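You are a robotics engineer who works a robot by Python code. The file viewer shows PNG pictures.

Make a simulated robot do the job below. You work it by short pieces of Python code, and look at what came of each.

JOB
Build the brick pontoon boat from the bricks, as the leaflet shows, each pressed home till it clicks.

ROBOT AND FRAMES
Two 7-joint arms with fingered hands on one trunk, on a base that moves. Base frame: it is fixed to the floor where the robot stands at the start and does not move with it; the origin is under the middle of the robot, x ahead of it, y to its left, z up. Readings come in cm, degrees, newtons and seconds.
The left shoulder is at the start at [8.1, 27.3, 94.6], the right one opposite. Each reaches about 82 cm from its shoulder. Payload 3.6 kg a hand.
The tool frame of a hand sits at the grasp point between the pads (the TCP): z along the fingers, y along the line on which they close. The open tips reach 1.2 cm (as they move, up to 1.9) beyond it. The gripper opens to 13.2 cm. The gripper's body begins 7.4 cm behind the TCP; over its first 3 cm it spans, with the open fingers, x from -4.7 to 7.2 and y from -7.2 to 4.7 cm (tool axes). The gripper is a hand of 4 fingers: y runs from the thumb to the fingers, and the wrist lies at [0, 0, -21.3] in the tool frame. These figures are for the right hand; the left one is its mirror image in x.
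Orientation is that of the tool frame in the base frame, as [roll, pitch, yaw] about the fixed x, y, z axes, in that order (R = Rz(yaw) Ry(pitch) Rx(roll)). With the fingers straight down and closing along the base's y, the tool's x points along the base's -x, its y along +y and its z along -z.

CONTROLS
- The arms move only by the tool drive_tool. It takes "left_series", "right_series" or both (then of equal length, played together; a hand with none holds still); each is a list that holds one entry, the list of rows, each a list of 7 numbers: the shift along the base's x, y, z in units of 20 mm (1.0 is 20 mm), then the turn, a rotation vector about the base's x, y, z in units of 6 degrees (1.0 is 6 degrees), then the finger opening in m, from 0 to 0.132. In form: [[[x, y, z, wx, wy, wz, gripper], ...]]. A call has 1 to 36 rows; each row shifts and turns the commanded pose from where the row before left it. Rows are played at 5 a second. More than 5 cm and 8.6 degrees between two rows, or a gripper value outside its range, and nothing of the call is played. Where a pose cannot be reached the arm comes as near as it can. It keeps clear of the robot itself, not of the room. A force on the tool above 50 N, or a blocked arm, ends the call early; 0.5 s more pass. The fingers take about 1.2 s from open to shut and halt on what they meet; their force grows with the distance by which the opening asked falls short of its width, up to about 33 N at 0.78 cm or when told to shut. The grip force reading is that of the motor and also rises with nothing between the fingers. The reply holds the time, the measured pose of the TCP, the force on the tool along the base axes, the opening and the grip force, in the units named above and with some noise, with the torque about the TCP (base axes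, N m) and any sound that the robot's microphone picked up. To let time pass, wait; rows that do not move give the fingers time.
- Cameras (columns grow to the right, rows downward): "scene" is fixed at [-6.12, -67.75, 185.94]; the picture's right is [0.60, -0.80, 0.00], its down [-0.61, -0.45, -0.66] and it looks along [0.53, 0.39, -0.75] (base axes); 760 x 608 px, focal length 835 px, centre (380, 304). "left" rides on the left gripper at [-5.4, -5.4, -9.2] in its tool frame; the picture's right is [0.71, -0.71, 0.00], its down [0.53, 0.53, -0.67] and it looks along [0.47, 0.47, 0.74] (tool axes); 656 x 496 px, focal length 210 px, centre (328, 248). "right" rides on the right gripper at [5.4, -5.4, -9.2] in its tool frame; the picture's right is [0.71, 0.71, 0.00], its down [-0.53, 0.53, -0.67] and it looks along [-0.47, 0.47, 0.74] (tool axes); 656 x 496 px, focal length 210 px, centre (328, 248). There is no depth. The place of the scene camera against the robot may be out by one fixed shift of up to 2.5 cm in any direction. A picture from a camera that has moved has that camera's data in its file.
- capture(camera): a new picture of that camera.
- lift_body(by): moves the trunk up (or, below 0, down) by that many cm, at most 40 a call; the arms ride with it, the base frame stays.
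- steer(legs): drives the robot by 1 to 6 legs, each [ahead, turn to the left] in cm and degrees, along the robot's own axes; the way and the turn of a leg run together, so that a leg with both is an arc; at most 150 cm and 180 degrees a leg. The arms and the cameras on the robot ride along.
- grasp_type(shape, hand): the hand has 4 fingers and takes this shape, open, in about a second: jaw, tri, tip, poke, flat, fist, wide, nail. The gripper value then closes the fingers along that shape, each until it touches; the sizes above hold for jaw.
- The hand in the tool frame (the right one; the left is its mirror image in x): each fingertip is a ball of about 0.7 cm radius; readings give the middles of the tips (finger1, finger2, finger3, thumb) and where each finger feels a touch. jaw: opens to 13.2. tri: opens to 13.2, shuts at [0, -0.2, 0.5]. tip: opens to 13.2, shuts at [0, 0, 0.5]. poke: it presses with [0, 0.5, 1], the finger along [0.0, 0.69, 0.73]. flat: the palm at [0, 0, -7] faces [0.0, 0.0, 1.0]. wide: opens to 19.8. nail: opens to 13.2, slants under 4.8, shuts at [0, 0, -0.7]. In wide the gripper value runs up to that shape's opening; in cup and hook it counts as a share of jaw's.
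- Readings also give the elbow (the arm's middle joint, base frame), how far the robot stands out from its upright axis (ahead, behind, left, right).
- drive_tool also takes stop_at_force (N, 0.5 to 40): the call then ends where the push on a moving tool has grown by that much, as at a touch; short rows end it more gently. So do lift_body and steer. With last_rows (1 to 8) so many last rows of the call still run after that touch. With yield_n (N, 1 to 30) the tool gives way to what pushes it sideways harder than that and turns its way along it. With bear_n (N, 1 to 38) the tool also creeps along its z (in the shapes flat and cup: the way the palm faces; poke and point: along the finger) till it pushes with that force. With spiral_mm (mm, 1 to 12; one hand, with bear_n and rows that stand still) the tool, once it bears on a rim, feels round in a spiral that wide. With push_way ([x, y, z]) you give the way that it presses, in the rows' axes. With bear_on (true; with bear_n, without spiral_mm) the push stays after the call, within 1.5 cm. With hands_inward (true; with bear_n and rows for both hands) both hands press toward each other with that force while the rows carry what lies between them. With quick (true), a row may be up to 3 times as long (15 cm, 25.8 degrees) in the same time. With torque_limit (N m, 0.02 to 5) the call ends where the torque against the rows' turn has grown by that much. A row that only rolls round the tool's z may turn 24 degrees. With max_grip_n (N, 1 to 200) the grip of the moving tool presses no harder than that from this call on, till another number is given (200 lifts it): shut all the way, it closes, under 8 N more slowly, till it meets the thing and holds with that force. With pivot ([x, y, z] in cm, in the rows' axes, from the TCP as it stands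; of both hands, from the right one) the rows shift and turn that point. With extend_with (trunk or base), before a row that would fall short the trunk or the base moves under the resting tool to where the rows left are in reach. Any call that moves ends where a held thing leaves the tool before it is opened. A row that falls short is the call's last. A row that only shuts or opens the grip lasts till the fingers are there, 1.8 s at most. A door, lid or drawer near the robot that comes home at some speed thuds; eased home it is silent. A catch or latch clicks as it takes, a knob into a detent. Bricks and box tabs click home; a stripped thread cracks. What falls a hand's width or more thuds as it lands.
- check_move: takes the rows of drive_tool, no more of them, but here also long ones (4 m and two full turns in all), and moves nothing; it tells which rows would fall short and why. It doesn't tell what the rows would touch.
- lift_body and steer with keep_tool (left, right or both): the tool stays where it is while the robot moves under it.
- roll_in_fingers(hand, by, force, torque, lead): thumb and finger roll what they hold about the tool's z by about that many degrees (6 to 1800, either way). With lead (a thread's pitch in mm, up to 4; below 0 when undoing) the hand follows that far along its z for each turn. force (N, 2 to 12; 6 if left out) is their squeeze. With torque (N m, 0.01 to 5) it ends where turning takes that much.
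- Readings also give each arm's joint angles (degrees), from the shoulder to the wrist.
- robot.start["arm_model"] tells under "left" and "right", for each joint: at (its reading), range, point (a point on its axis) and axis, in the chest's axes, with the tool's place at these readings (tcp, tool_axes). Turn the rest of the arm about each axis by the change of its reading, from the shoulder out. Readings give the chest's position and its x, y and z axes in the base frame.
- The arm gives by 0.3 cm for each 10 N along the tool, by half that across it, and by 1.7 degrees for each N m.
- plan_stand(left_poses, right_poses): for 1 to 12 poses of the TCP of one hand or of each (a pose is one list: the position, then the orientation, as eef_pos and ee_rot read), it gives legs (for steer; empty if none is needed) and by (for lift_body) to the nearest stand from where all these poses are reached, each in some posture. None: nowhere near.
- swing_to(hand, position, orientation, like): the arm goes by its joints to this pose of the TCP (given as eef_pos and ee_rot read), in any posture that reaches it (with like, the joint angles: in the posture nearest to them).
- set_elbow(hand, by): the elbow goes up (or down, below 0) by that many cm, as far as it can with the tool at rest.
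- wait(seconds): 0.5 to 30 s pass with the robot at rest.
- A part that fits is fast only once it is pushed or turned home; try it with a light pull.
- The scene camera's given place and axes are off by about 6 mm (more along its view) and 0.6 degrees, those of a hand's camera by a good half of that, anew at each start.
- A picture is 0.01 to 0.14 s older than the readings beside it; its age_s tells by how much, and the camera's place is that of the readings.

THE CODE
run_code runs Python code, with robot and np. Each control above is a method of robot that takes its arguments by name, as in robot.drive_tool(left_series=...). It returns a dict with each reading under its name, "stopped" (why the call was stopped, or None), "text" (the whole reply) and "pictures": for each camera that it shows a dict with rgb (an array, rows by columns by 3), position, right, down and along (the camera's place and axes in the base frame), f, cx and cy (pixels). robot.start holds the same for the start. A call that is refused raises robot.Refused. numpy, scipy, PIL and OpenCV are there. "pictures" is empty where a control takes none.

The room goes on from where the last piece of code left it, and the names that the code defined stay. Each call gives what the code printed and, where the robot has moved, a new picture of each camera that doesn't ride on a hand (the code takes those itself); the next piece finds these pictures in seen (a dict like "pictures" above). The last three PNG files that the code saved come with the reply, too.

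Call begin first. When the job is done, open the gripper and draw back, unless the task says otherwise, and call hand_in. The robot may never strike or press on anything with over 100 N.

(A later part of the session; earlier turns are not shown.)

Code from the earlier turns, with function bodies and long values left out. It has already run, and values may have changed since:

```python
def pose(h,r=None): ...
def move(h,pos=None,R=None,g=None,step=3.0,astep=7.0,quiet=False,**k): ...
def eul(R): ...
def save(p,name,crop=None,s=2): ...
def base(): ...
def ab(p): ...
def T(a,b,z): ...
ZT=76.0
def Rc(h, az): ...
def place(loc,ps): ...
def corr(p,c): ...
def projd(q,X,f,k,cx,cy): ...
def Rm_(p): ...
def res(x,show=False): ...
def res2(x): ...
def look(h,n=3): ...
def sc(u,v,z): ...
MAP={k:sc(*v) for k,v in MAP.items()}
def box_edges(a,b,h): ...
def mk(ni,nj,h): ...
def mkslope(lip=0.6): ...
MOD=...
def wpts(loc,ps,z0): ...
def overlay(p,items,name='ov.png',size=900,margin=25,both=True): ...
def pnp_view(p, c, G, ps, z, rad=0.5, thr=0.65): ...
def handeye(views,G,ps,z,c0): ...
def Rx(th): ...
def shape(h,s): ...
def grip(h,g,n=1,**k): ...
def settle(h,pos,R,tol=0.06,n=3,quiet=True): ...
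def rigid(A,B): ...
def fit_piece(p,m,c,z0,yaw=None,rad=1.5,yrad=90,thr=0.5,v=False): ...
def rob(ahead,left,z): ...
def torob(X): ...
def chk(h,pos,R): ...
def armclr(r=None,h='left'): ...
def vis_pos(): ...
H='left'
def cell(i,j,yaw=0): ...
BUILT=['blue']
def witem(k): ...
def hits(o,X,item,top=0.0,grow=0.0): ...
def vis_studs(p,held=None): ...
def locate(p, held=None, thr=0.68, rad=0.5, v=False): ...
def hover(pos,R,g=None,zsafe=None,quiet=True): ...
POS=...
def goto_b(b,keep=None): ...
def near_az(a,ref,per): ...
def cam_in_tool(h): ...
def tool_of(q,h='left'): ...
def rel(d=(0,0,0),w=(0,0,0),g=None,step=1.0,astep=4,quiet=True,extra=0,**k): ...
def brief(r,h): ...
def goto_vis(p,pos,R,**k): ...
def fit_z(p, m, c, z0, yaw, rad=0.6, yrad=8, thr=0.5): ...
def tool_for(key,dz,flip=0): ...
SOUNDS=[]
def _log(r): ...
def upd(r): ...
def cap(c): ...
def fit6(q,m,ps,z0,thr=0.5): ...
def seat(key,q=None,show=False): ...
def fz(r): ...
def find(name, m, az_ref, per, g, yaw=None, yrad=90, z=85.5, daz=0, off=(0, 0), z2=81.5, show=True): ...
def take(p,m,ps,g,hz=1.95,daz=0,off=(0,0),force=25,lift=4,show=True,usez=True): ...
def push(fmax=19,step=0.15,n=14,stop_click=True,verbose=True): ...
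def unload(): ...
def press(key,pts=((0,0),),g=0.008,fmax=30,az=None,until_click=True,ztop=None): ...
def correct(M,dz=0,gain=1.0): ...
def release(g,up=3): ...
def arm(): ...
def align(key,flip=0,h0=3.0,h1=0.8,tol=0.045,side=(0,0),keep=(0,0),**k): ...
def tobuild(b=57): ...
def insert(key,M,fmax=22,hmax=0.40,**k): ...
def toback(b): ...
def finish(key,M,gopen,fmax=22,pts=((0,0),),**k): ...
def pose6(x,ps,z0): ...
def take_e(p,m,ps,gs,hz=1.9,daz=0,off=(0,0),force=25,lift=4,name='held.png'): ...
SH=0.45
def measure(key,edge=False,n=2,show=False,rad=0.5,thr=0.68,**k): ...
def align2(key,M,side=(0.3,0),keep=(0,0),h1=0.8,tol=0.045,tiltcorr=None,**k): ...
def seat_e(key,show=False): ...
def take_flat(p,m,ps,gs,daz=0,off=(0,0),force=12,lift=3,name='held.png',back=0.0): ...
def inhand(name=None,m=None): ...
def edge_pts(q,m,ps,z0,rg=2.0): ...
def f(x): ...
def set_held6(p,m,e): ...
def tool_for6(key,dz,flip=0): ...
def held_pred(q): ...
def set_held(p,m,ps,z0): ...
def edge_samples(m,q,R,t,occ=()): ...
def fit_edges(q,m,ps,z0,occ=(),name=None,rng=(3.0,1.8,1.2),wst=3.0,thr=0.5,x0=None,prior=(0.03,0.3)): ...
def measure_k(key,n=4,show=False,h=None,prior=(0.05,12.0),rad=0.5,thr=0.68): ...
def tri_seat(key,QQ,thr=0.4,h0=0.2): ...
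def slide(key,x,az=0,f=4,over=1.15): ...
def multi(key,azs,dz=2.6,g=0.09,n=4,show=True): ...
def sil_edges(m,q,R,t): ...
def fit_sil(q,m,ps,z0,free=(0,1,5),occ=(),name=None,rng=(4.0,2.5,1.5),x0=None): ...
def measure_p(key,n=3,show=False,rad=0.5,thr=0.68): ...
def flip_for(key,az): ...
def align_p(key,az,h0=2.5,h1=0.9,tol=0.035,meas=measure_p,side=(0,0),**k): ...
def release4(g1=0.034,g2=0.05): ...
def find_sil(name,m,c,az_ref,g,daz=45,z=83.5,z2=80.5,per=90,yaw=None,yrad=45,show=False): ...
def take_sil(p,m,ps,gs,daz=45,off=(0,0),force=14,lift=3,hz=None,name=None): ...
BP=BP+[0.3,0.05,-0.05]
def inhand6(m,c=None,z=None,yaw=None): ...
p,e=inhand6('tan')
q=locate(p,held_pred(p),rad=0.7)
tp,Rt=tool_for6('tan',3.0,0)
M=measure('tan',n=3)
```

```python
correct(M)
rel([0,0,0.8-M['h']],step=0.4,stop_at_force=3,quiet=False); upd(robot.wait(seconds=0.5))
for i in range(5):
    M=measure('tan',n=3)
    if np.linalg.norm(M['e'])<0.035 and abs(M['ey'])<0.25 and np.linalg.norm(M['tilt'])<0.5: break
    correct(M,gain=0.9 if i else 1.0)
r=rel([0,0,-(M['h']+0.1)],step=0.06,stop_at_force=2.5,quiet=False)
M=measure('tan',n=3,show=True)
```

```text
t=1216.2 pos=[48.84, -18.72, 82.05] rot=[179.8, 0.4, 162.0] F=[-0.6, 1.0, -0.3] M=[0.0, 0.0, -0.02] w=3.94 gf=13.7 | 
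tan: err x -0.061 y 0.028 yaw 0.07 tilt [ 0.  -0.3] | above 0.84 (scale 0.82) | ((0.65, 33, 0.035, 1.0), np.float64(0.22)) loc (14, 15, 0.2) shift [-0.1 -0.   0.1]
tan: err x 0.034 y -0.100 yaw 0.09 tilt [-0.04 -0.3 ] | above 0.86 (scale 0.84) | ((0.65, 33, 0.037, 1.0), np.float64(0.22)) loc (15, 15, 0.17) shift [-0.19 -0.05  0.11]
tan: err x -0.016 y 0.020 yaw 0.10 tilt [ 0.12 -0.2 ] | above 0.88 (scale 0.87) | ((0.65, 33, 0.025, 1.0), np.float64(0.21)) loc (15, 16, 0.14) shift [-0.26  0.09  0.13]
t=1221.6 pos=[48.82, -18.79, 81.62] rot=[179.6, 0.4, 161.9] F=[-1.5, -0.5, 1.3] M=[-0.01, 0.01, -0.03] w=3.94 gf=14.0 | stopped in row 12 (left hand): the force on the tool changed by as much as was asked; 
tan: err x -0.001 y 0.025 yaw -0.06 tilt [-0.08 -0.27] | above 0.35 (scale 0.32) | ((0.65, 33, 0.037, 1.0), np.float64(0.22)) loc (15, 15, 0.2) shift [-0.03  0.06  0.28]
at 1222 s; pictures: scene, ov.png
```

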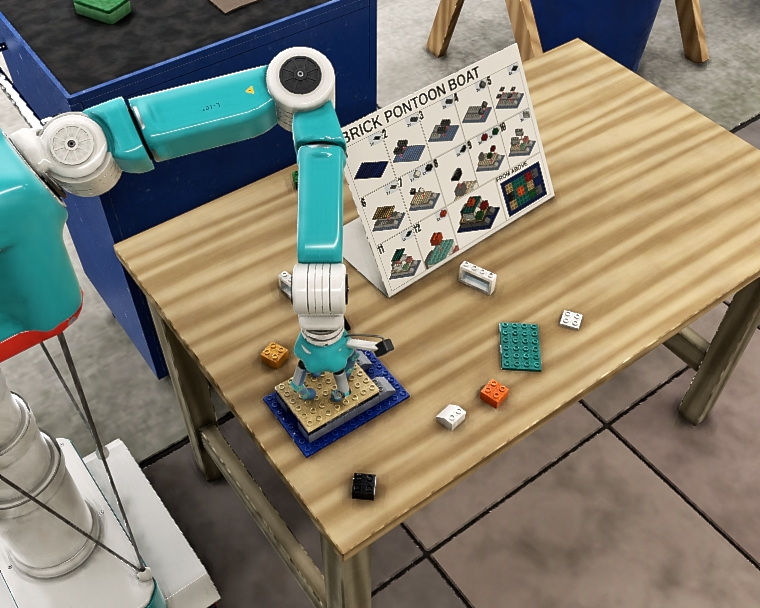

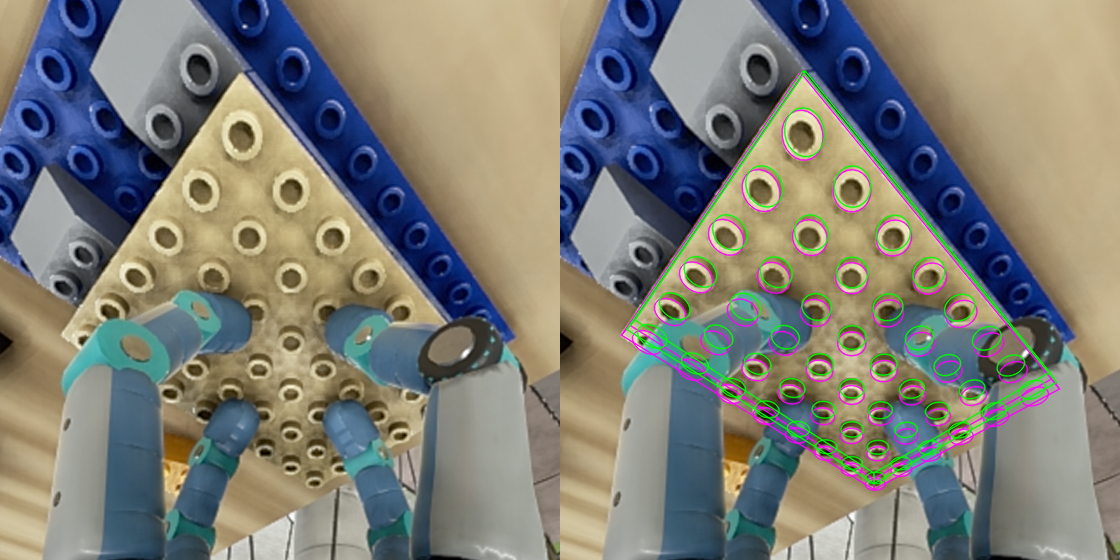

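```python
r,c,d=push(30,step=0.15,n=14); M=measure('tan',n=3); print(c,d,r['left_fingertips'],r['left_grip_width'],r['left_finger_force'])
if not c and M['h']<0.33:
    r,c,d=push(42,step=0.1,n=8); M=measure('tan',n=3); print(c,d,r['left_fingertips'],r['left_grip_width'],r['left_finger_force'])
unload(); M=measure('tan',n=3,show=True)
```

```text
push [(4.5, 81.62), (6.2, 81.61), (10.8, 81.59), (13.5, 81.58), (16.8, 81.57), (19.8, 81.57), (21.8, 81.54), (25.4, 81.52), (27.5, 81.52), (30.0, 81.52), (34.0, 81.5)] [3.6, 3.06, 33.96] [0.14, 0.02, -0.07]
tan: err x -0.006 y 0.020 yaw -0.04 tilt [ 0.01 -0.15] | above 0.29 (scale 0.28) | ((0.66, 33, 0.024, 1.0), np.float64(0.15)) loc (14, 15, 0.18) shift [-0.05 -0.03  0.38]
False 1.65 [[-2.75, -0.03, 0.5], [-0.04, 2.71, 0.51], [2.66, -0.01, 0.54], [0.02, -2.48, 0.4]] 3.99 14.0
push [(35.9, 81.49), (37.9, 81.49), (40.2, 81.52), (42.2, 81.51)] [4.33, 4.61, 42.25] [0.11, -0.02, -0.02]
tan: err x -0.001 y 0.014 yaw -0.06 tilt [-0.09 -0.17] | above 0.27 (scale 0.25) | ((0.66, 34, 0.049, 1.0), np.float64(0.14)) loc (15, 15, 0.14) shift [-0.11 -0.08  0.32]
False 0.4 [[-2.75, -0.03, 0.5], [-0.04, 2.71, 0.51], [2.66, -0.01, 0.54], [0.02, -2.48, 0.4]] 4.04 13.9
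tan: err x -0.004 y 0.019 yaw -0.06 tilt [-0.01 -0.13] | above 0.27 (scale 0.26) | ((0.66, 34, 0.058, 1.0), np.float64(0.15)) loc (14, 15, 0.18) shift [-0.08 -0.11  0.21]
at 1234 s; pictures: scene, ov.png
```

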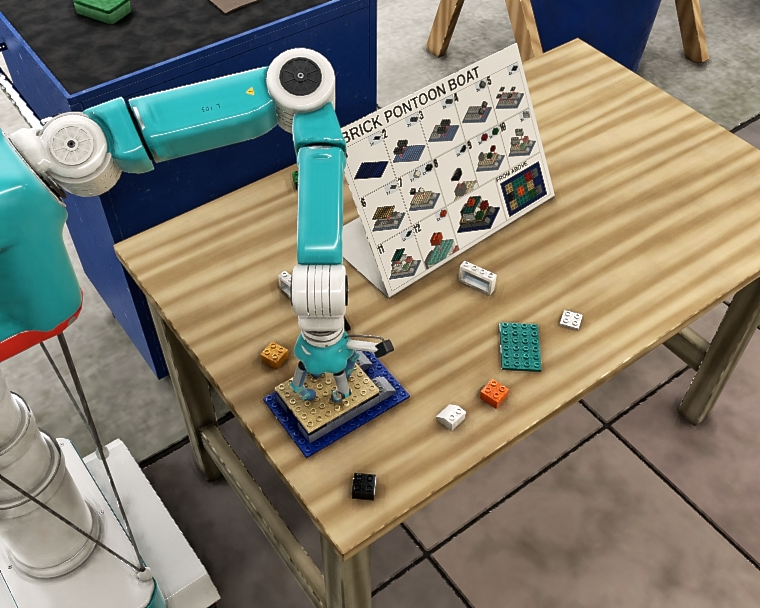

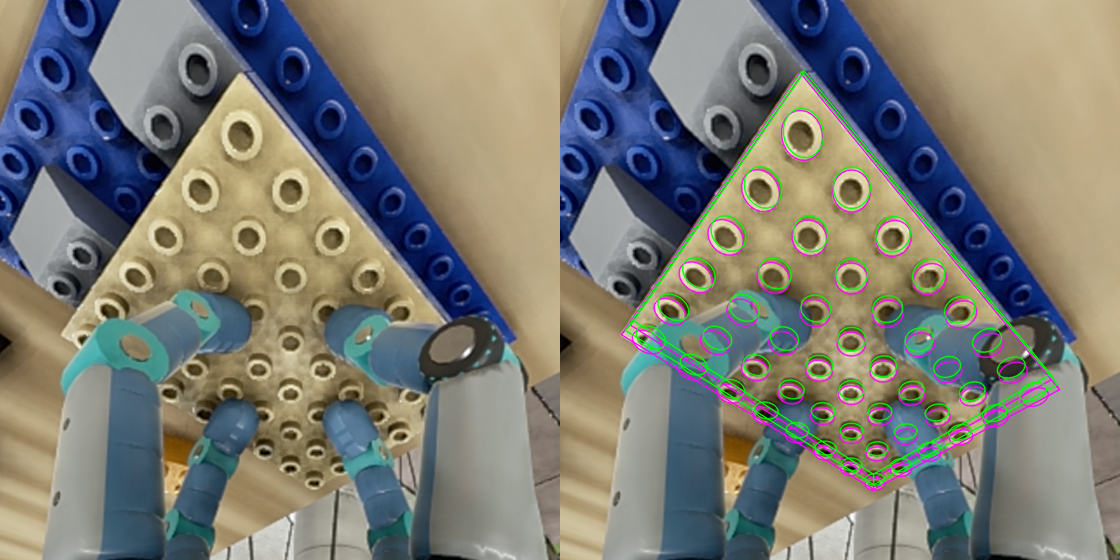

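```python
print(fz(upd(robot.wait(seconds=0.5))))
unload(); grip(H,0.049,quiet=True); r=upd(robot.wait(seconds=0.5)); print(r['left_fingertips'],fz(r))
r=rel([0,0,0.8],step=0.2,quiet=False); rel([0,0,1.5],step=0.6); upd(robot.wait(seconds=0.5))
q=seat('tan')
c=press('tan',pts=((-4.8,0),),fmax=34); print(c); upd(robot.wait(seconds=0.5)); q=seat('tan',show=True)
```

```text
7.11
[[-3.11, 0.03, 0.52], [-0.05, 3.1, 0.52], [3.11, 0.03, 0.52], [-0.01, -3.15, 0.44]] 1.11
t=1239.0 pos=[48.76, -18.6, 82.22] rot=[179.1, 0.4, 162.0] F=[-0.4, 0.0, -0.5] M=[-0.02, -0.01, 0.01] w=4.9 gf=0.1 | 
seat tan: 6dof d=[-0.003, 0.023, 0.256] rot=[-0.1, -0.16, -0.04] n=35 e=0.08 | level: d=[-0.009, 0.031] dz=0.244 | at z0: d=[-0.105, 0.149] yaw -0.02 | loc (16, 16, 0.18) shift [-0.17 -0.06  0.3 ]
t=1247.4 pos=[44.28, -17.24, 81.71] rot=[179.1, 0.3, 162.2] F=[-0.1, -0.4, 1.2] M=[-0.02, -0.01, 0.02] w=0.8 gf=0.1 | stopped in row 7 (left hand): the force on the tool changed by as much as was asked; 
push [(4.4, 81.71), (6.8, 81.72), (10.7, 81.71), (13.3, 81.71), (17.1, 81.71), (19.5, 81.69), (20.9, 81.61), (21.8, 81.61), (26.0, 81.6), (28.4, 81.59), (30.5, 81.58), (35.2, 81.58)] [2.85, 3.87, 35.17] [0.09, -0.23, 0.0]
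False
seat tan: 6dof d=[-0.016, 0.053, 0.148] rot=[-0.46, -1.62, 0.19] n=39 e=0.09 | level: d=[-0.026, 0.059] dz=0.173 | at z0: d=[-0.028, 0.132] yaw 0.58 | loc (7, 8, 0.11) shift [-0.15 -0.03  0.16]
at 1259 s; pictures: scene, ov.png
```

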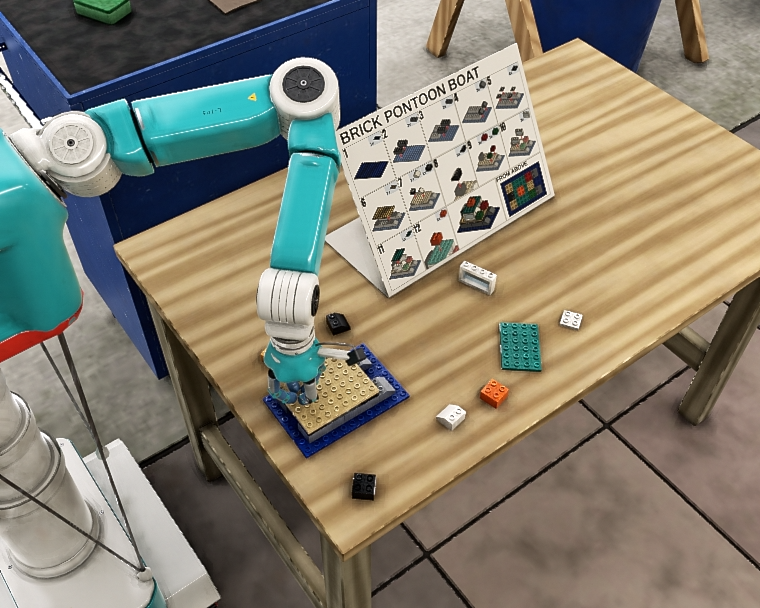

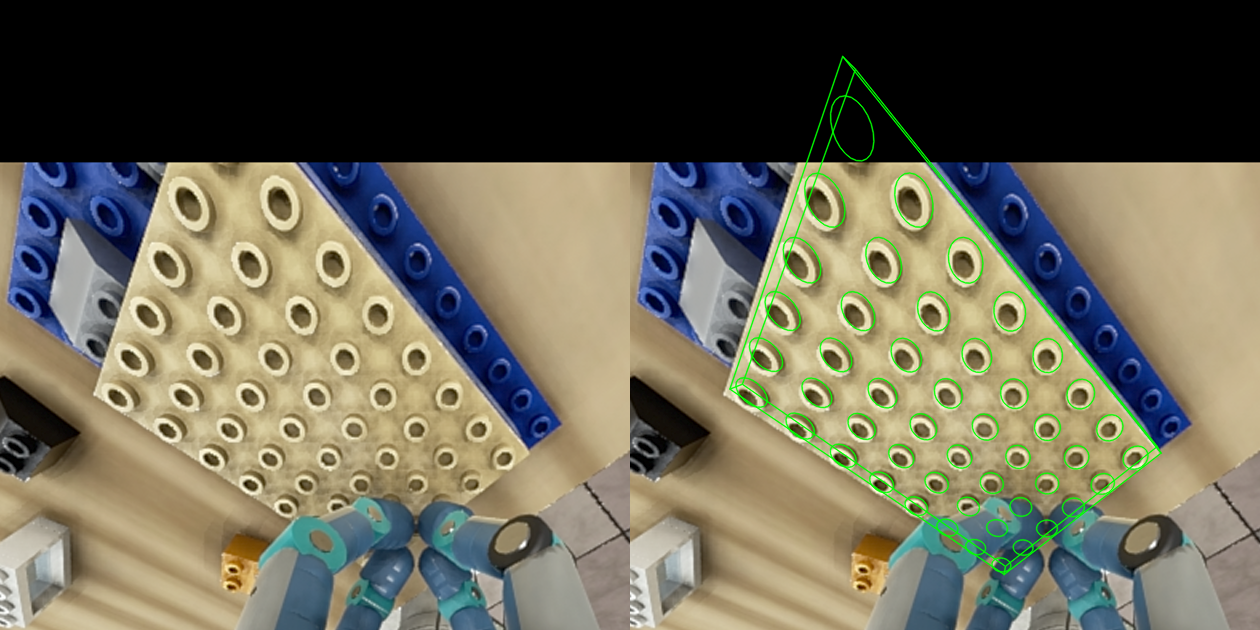

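```python
def press2(key,pp,fmax=34,g=0.008,az=None,dz=0.3):
    m,pt,zt=witem(key); z=zt+MOD[m]['h']+SH+1.3+dz
    t=pose(H)[0]
    if t[2]<z+0.9: rel([0,0,z+1.1-t[2]],step=0.8)
    t=pose(H)[0]; xy_=place(np.array([pp]),pt)[0]
    R=Rc(H,BP[2]+az) if az is not None else pose(H)[1]
    move(H,[*xy_,t[2]],R,g=g,step=1.5,quiet=True); upd(robot.wait(seconds=0.5))
    p=look(H,2); q=locate(p,None if key in BUILT else witem(key)); t,Rt=tool_of(q); print(q['info'],q['bp']-BP,t[:2]-xy_)
    if q['info'][0]<6 or np.linalg.norm(q['bp'][:2]-BP[:2])>0.5: q=p
    goto_vis(q,[*xy_,z+0.4],R,step=0.6,stop_at_force=4)
    r=rel([0,0,-1.5],step=0.1,stop_at_force=3)
    r,c,d=push(fmax,n=18); rel([0,0,d+1.6],step=0.5); upd(robot.wait(seconds=0.5)); return c
c=press2('tan',(4.8,0),az=-45); print(c); q=seat('tan',show=True)
```

```text
(22, 22, 0.13) [-0.08 -0.12  0.28] [0.05 0.23]
t=1264.4 pos=[53.5, -20.3, 81.88] rot=[179.9, -0.3, 162.0] F=[-0.8, -1.0, 2.6] M=[-0.02, 0.0, 0.0] w=0.79 gf=0.1 | stopped in row 7 (left hand): the force on the tool changed by as much as was asked; 
   SOUND: heard: click, pop
push [(5.3, 81.91), (8.1, 81.82), (10.4, 81.8), (14.2, 81.79), (16.2, 81.8), (19.8, 81.77), (20.6, 81.61), (20.9, 81.5)] [-0.08, 2.46, 20.86] [0.03, -0.11, 0.0]
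True
seat tan: 6dof d=[-0.004, 0.023, 0.006] rot=[0.09, 0.23, -0.07] n=16 e=0.08 | level: d=[0.02, 0.013] dz=0.030 | at z0: d=[-0.003, 0.021] yaw -0.08 | loc (20, 20, 0.14) shift [-0.09 -0.16  0.38]
at 1274 s; pictures: scene, ov.png
```

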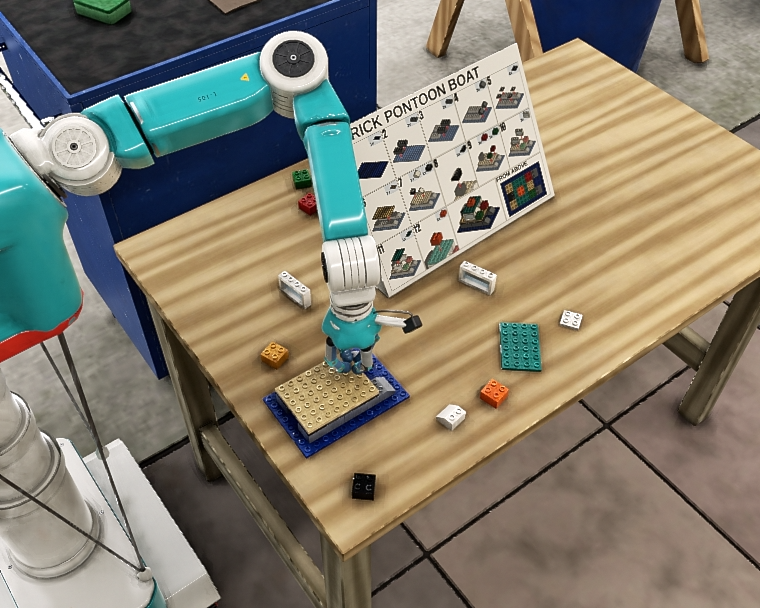

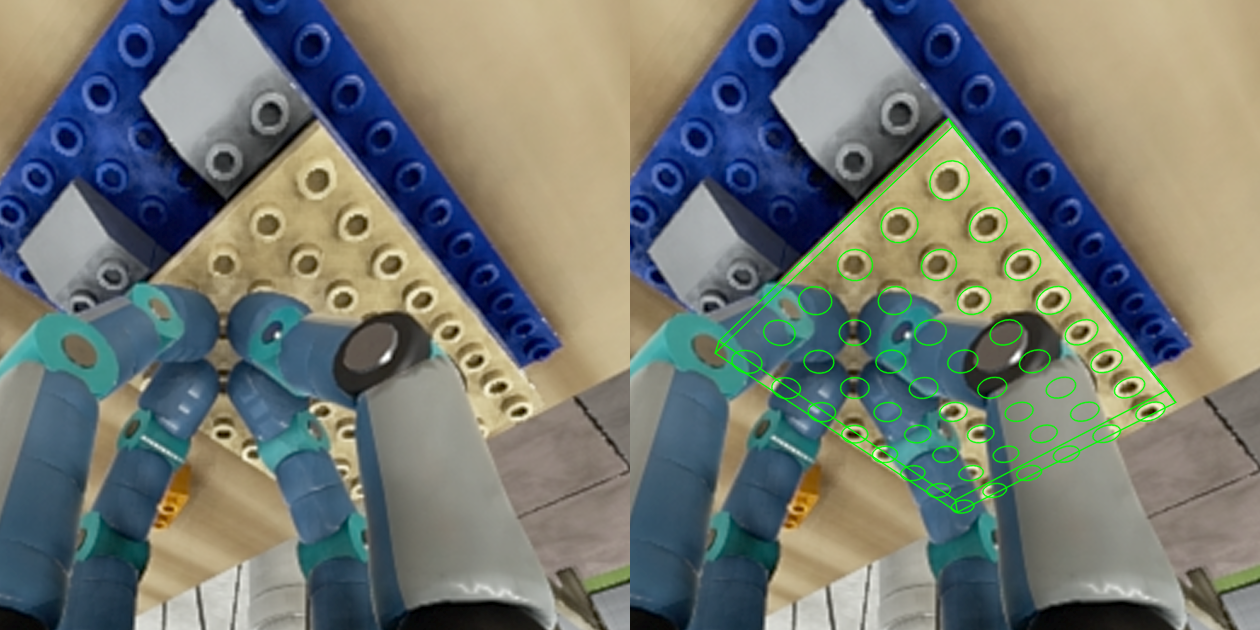

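```python
print(SOUNDS)
BP[:]=q['bp']
m,pt,zt=witem('tan')
r=hover([*pt[:2],zt+7.5],Rc(H,BP[2]-45),g=0.09,zsafe=zt+7.5); p=look(H,4); q=locate(p,witem('tan')); seat('tan',q); 
save(p,'a.png')
r=hover([*pt[:2],zt+7.5],Rc(H,BP[2]-135),g=0.09,zsafe=zt+7.5); p=look(H,4); q=locate(p,witem('tan')); seat('tan',q); arm()
save(p,'b.png')
```

```text
[(519.5, 'heard: click'), (549.7, 'heard: click'), (608.3, 'heard: click'), (673.3, 'heard: click'), (735.6, 'heard: click'), (822.9, 'heard: click'), (924.7, 'heard: click'), (970.7, 'heard: click'), (1040.3, 'heard: click'), (1108.7, 'heard: click'), (1272.3, 'heard: click, pop')]
seat tan: 6dof d=[0.002, 0.029, 0.002] rot=[0.09, 0.14, -0.07] n=42 e=0.06 | level: d=[0.007, 0.024] dz=0.016 | at z0: d=[0.001, 0.029] yaw -0.09 | loc (13, 13, 0.09) shift [0.07 0.21 0.03]
seat tan: 6dof d=[-0.031, 0.025, 0.032] rot=[0.41, -0.62, 0.04] n=43 e=0.06 | level: d=[-0.058, -0.001] dz=0.098 | at z0: d=[-0.024, 0.032] yaw 0.12 | loc (11, 12, 0.07) shift [-0.14  0.05 -0.12]
tcp [12.61 19.98] 86.92 elbow [25.25 44.4 ] 117.48 [59.3, 95.8, -70.5, 116.3, -87.0, 70.8, -56.5] clr [ 9.1 10.1 21.  33.1]
at 1280 s; pictures: scene, a.png, b.png
```

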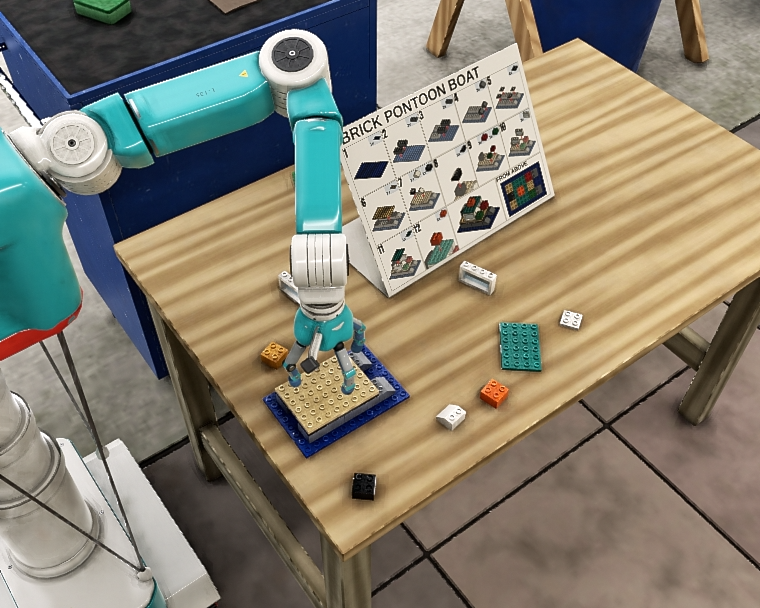

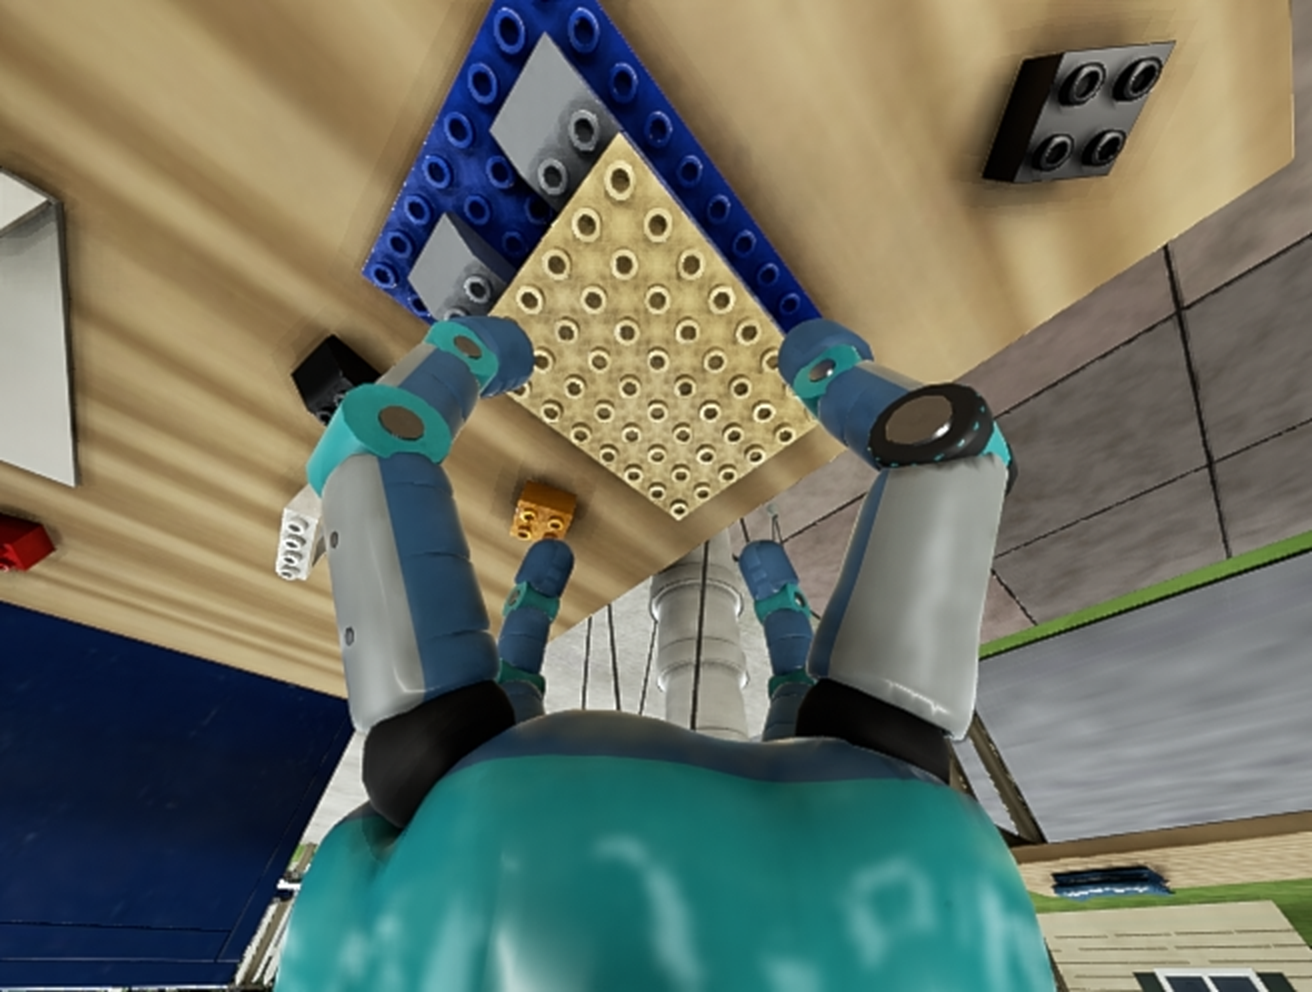

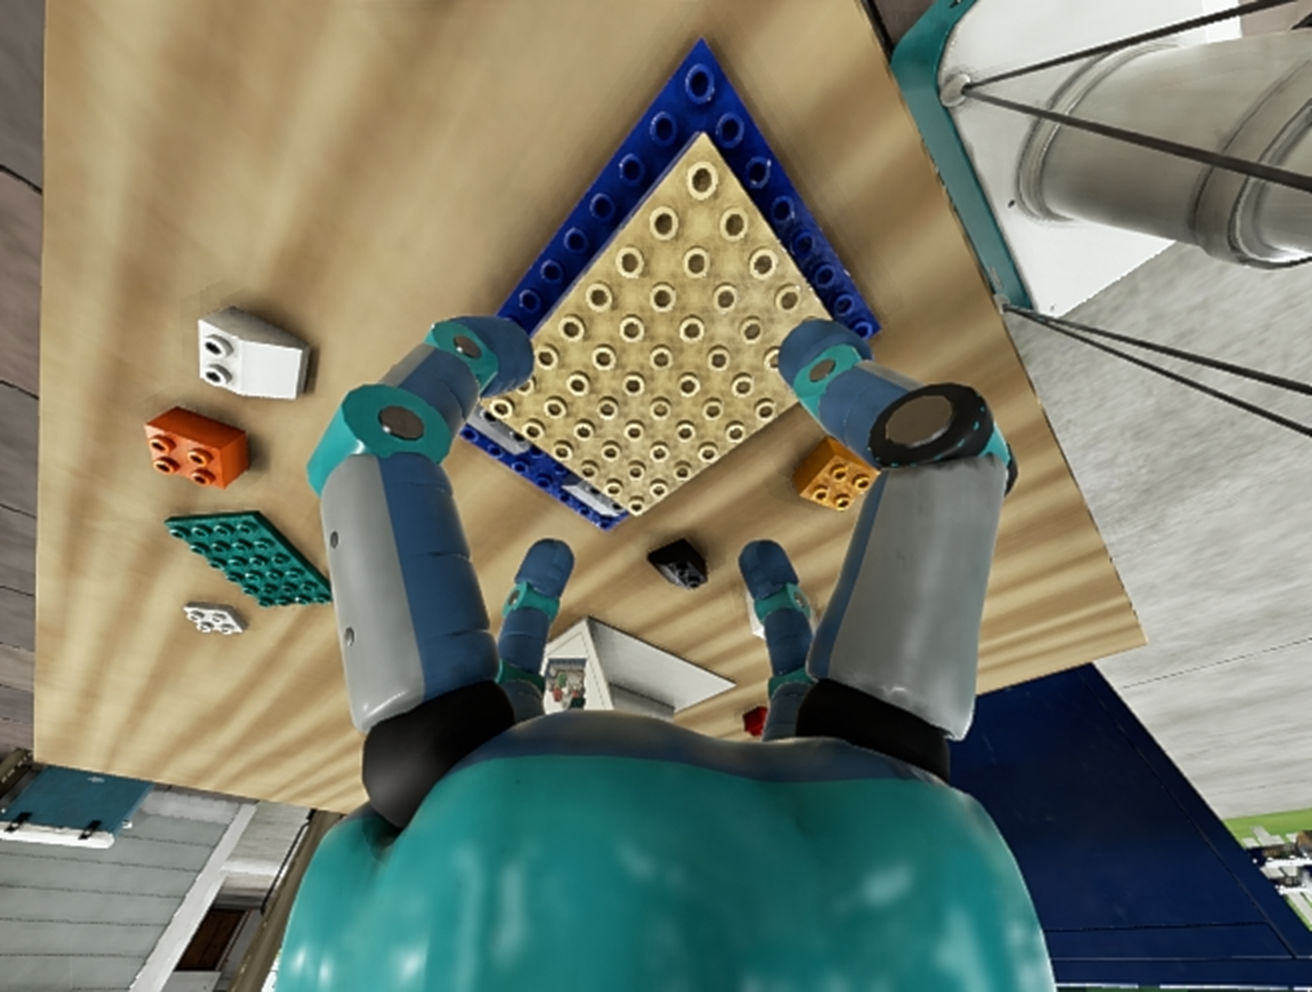

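```python
BUILT.append('tan')
for pp in [(-4.8,-3.2),(-4.8,3.2),(4.8,3.2),(4.8,-3.2)]:
    c=press2('tan',pp,fmax=27,az=-45,dz=0); print(pp,c)
print(SOUNDS[-4:])
```

```text
(55, 56, 0.11) [ 0.07  0.16 -0.06] [ 0.13 -0.04]
t=1288.0 pos=[43.32, -20.3, 81.61] rot=[180.0, 0.2, 162.0] F=[-1.4, -0.6, 2.0] M=[-0.01, 0.01, -0.01] w=0.78 gf=0.0 | stopped in row 8 (left hand): the force on the tool changed by as much as was asked; 
   SOUND: heard: click
push [(5.1, 81.59), (6.5, 81.59), (10.4, 81.61), (14.5, 81.63)] [0.4, 1.88, 14.53] [0.13, -0.02, -0.02]
(-4.8, -3.2) True
(38, 38, 0.09) [-0.08  0.22 -0.14] [-0.1  -0.02]
t=1298.0 pos=[45.26, -14.21, 81.55] rot=[-179.9, -0.4, 162.1] F=[-1.1, -0.1, 1.8] M=[0.02, 0.02, 0.0] w=0.86 gf=0.0 | stopped in row 7 (left hand): the force on the tool changed by as much as was asked; 
push [(4.7, 81.54), (8.8, 81.55), (11.4, 81.53), (14.6, 81.54), (17.3, 81.52), (20.5, 81.51), (25.0, 81.51), (27.2, 81.59)] [1.81, 2.97, 27.16] [0.17, -0.05, -0.03]
(-4.8, 3.2) False
(45, 45, 0.12) [ 0.03  0.07 -0.13] [-0.01  0.02]
t=1311.9 pos=[54.37, -17.26, 81.59] rot=[179.9, 0.5, 162.2] F=[-0.5, 1.0, 2.3] M=[-0.01, 0.03, -0.01] w=0.79 gf=0.1 | stopped in row 6 (left hand): the force on the tool changed by as much as was asked; 
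push [(3.7, 81.57), (5.8, 81.47), (8.8, 81.47), (11.9, 81.43), (15.3, 81.45), (17.0, 81.45), (20.6, 81.41), (23.6, 81.42), (28.4, 81.44)] [0.81, 5.66, 28.39] [0.21, 0.15, -0.06]
(4.8, 3.2) False
(24, 24, 0.15) [ 0.01 -0.02 -0.1 ] [-0.01 -0.1 ]
t=1327.3 pos=[52.4, -23.42, 81.5] rot=[179.8, -0.2, 162.2] F=[0.7, 0.6, 3.6] M=[0.03, 0.0, -0.05] w=0.74 gf=0.1 | stopped in row 8 (left hand): the force on the tool changed by as much as was asked; 
push [(4.1, 81.48), (7.1, 81.48), (9.8, 81.48), (13.2, 81.47), (15.8, 81.48), (19.6, 81.48), (20.9, 81.46), (23.0, 81.45), (25.2, 81.45), (29.4, 81.46)] [1.43, 5.64, 29.41] [0.13, -0.25, 0.0]
(4.8, -3.2) False
[(1040.3, 'heard: click'), (1108.7, 'heard: click'), (1272.3, 'heard: click, pop'), (1291.5, 'heard: click')]
at 1337 s; pictures: scene
```

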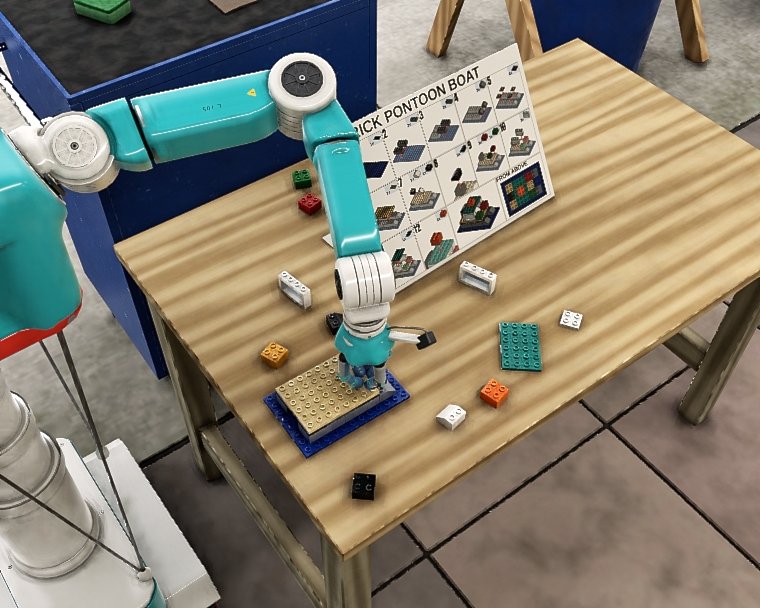

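```python
c=press2('tan',(-4.8,-3.2),fmax=30,az=-45,dz=0); print(c)
c=press2('tan',(-3.2,0),fmax=38,az=-45,dz=0); print(c)
m,pt,zt=witem('tan')
r=hover([*pt[:2],zt+7.5],Rc(H,BP[2]-45),g=0.09,zsafe=zt+7.5); p=look(H,4); BUILT.remove('tan'); q=locate(p,witem('tan')); seat('tan',q); BUILT.append('tan')
q=locate(p); print(q['info'],q['bp']-BP); BP[:]=q['bp']
print(SOUNDS[-4:])
```

```text
(41, 44, 0.12) [ 0.06  0.14 -0.08] [ 0.07 -0.24]
t=1342.4 pos=[43.25, -20.31, 81.49] rot=[-179.7, 0.0, 162.2] F=[0.6, 0.8, 1.5] M=[-0.02, 0.0, 0.05] w=0.82 gf=0.0 | stopped in row 6 (left hand): the force on the tool changed by as much as was asked; 
push [(4.2, 81.53), (8.1, 81.5), (9.5, 81.45), (12.3, 81.46), (15.0, 81.57), (18.3, 81.59), (19.8, 81.59), (22.5, 81.57), (27.1, 81.58), (30.3, 81.58)] [4.28, 3.43, 30.33] [-0.03, -0.33, -0.02]
False
(46, 48, 0.13) [-0.01  0.16 -0.06] [0.08 0.05]
t=1358.0 pos=[45.89, -18.0, 81.47] rot=[179.9, 0.3, 162.6] F=[1.9, -0.3, 3.6] M=[0.05, -0.02, -0.02] w=0.76 gf=0.0 | stopped in row 7 (left hand): the force on the tool changed by as much as was asked; 
push [(5.6, 81.46), (8.2, 81.43), (11.6, 81.44), (15.3, 81.44), (17.4, 81.44), (21.4, 81.44), (23.3, 81.42), (28.1, 81.42), (29.7, 81.42), (32.0, 81.43), (36.3, 81.43), (40.0, 81.47)] [4.02, 5.89, 39.99] [0.13, -0.07, -0.01]
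False
seat tan: 6dof d=[-0.0, 0.028, -0.019] rot=[0.12, -0.05, -0.09] n=42 e=0.08 | level: d=[-0.002, 0.027] dz=-0.021 | at z0: d=[0.006, 0.02] yaw -0.07 | loc (12, 12, 0.13) shift [-0.14  0.11 -0.21]
(54, 54, 0.1) [-0.13  0.12 -0.29]
[(1040.3, 'heard: click'), (1108.7, 'heard: click'), (1272.3, 'heard: click, pop'), (1291.5, 'heard: click')]
at 1372 s; pictures: scene
```

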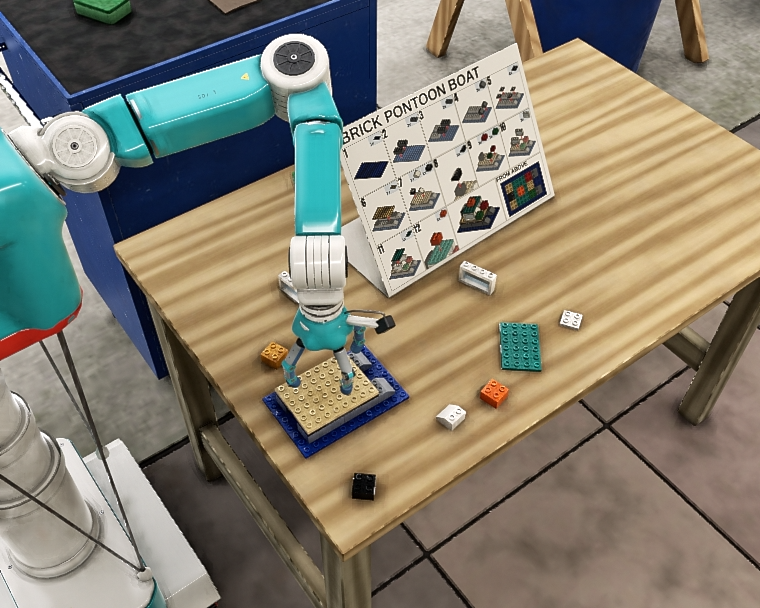

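```python
print(MAP, POS)
for nm,az in [('wslope',-106),('black',-106)]:
    print(nm,ab(MAP[nm]),chk(H,[*MAP[nm],78],Rc(H,az)))
```

```text
{'greyA': array([51.83,  3.41]), 'greyB': array([71.9 ,  5.81]), 'greyC': array([77.46, 22.58]), 'greyD': array([ 67.81, -23.95]), 'slope1': array([ 65.38, -31.88]), 'bp1': array([ 48.9 , -37.57]), 'bp2': array([68.78, -4.51]), 'bp3': array([72.66, 15.9 ]), 'bp4': array([ 76.82, -25.1 ]), 'tan': array([61.65, 17.51]), 'black': array([ 40.27, -32.42]), 'wslope': array([ 57.98, -35.8 ]), 'bslope': array([ 62.15, -10.04]), 'red': array([82.36, 12.6 ]), 'green': array([86.95, 18.72]), 'win1': array([63.54,  0.19]), 'win2': array([ 84.54, -23.77]), 'teal': array([ 76.43, -37.39]), 'orange': array([ 65.39, -38.94]), 'yellow': array([50.67, -6.08]), 'wplate': array([ 86.87, -41.31]), 'slope2': array([92.83,  7.47])} {'greyB': array([  52.9 ,    2.83, -100.2 ]), 'bp3': array([  72.4 ,   15.51, -148.39]), 'red': array([82.06, 12.43, -3.99]), 'win1': array([62.97, -0.25, 82.8 ]), 'greyD': array([ 67.89, -23.91, -67.2 ]), 'greyC': array([ 77.12,  22.31, -25.76]), 'slope1': array([  65.45,  -31.91, -190.33]), 'slope2': array([ 91.91,   7.91, -14.94]), 'green': array([ 86.63,  18.32, -37.28]), 'bp1': array([  49.13,  -37.5 , -272.02]), 'bp4': array([  76.87,  -24.93, -114.62]), 'bp2': array([  67.01,  -19.87, -136.01]), 'tan': array([61.48, 16.99, 76.61])}
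wslope [26.2   6.58] every row is in reach
black [8.27 4.68] every row is in reach
at 1372 s; pictures: scene
```

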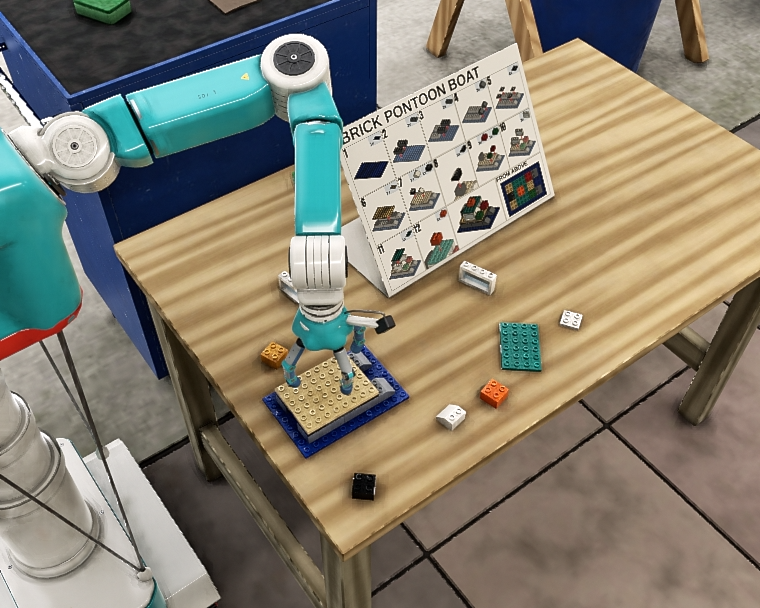

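```python
c=MAP['wslope']; t=pose(H)[0]
move(H,[*(t[:2]+c)/2,87],Rc(H,-85),g=0.06,quiet=True); arm()
assert armclr().min()>5
r=hover([*c,85.5],Rc(H,-106),g=0.06,quiet=False); arm()
p=look(H); ps,q=fit_piece(p,'slope',c,ZT,yaw=74,yrad=60,rad=1.2); print(ps,q)
e=fit_edges(p,'slope',ps,ZT,name='find.png'); print(e)
```

```text
tcp [19.46 13.46] 87.13 elbow [24.89 41.02] 114.76 [55.9, 87.5, -63.1, 92.1, -85.2, 77.1, -6.6] clr [ 8.3  9.3 20.7 31.2]
at [57.9, -35.82, 85.36] want [ 57.98 -35.8   85.5 ] [60.7, 72.9, -63.5, 57.7, -86.8, 81.1, -47.8] clr [11.8 12.8 23.2 35.6]
tcp [26.13  6.54] 85.36 elbow [21.47 34.96] 111.07 [60.7, 72.9, -63.5, 57.7, -86.8, 81.1, -47.8] clr [11.8 12.8 23.2 35.6]
[ 58.12 -35.49  82.42] (0.73, 2, 0.003, 0.997)
(array([ 58.1 , -35.47,  82.95]), np.float64(76.04484043660219), array([ 0.21, -0.61]), {'n': 234, 'ns': 2, 'med': 0.13})
at 1375 s; pictures: scene, find.png
```

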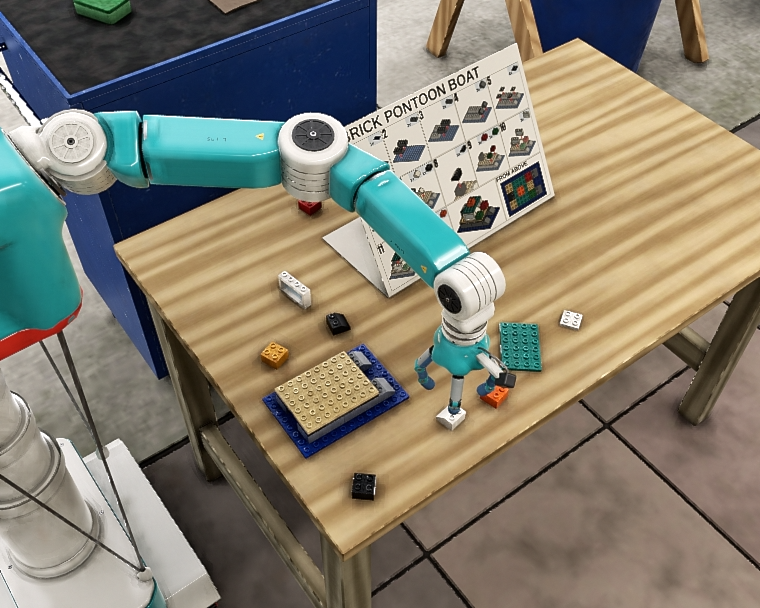

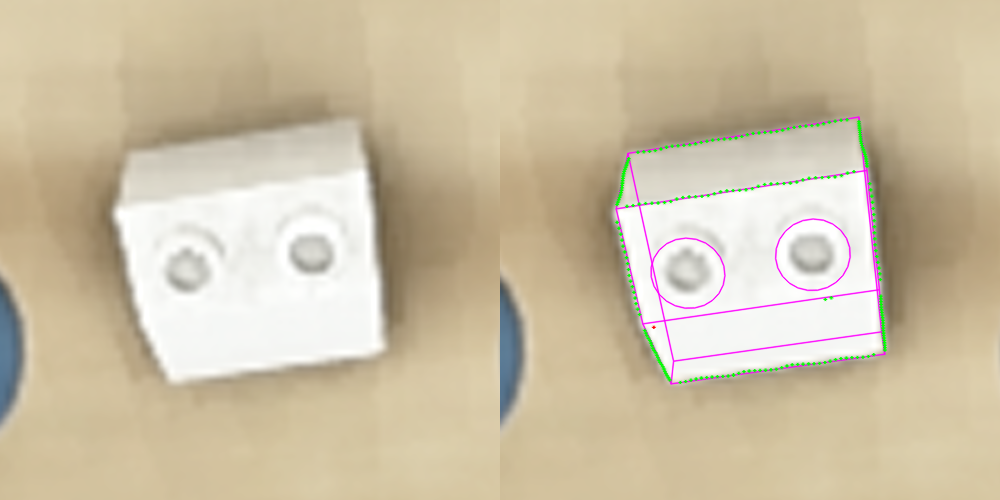

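```python
ps=e[0].copy(); ps[2]=near_az(ps[2],-106-180,360)
r=hover([*place(np.array([(1.65,0)]),ps)[0],81.5],Rc(H,ps[2]+180),zsafe=82.5,quiet=False)
p=look(H); a,q=fit_piece(p,'slope',ps[:2],ZT,yaw=ps[2],yrad=8,rad=0.6); e=fit_edges(p,'slope',a,ZT); print(a,q,e); ps=e[0]; POS['wslope']=ps
p=take_e(p,'slope',ps,[0.043,0.035],hz=1.9,daz=180,off=(1.65,0),force=18)
save(p,'cur.png')
```

```text
at [58.38, -33.76, 81.38] want [ 58.3  -33.84  81.5 ] [55.0, 74.6, -63.9, 63.5, -86.9, 75.3, -36.5] clr [ 9.2 10.2 20.3 31.8]
[  58.07  -35.54 -276.83] (0.8, 2, 0.001, 0.999) (array([  58.08,  -35.49, -277.02]), np.float64(75.98836466497212), array([-0.05, -0.73]), {'n': 256, 'ns': 2, 'med': 0.05})
t=1378.5 pos=[58.1, -34.02, 77.92] rot=[179.6, 0.1, 127.9] F=[-0.4, 0.2, 0.6] M=[0.01, -0.02, -0.01] w=6.02 gf=0.0 | 
[[-2.82, -0.04, 0.41], [-0.01, 0.84, -0.28], [0.57, -0.01, -0.45], [0.0, -2.65, 0.41]] [[-2.62, -0.28, 0.57], None, None, [-0.16, -2.42, 0.43]] 17.8 3.9
gripped (array([  58.2 ,  -35.1 , -279.59]), np.float64(76.03295499977817), array([ 0.87, -2.45])) [ 58.23 -33.87  77.85]
lifted (array([  58.29,  -35.06, -279.04]), np.float64(80.08326006734823), array([ 0.41, -1.53]), {'n': 209, 'ns': 2, 'med': 0.12}) expected z 80.10925280822268 (0.81, 2, 0.015, 0.981)
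{'m': 'slope', 'off': array([-0.96, -0.81,  1.84]), 'dyaw': np.float64(-406.85137880718173), 'R': None}
at 1383 s; pictures: scene, held.png, cur.png
```

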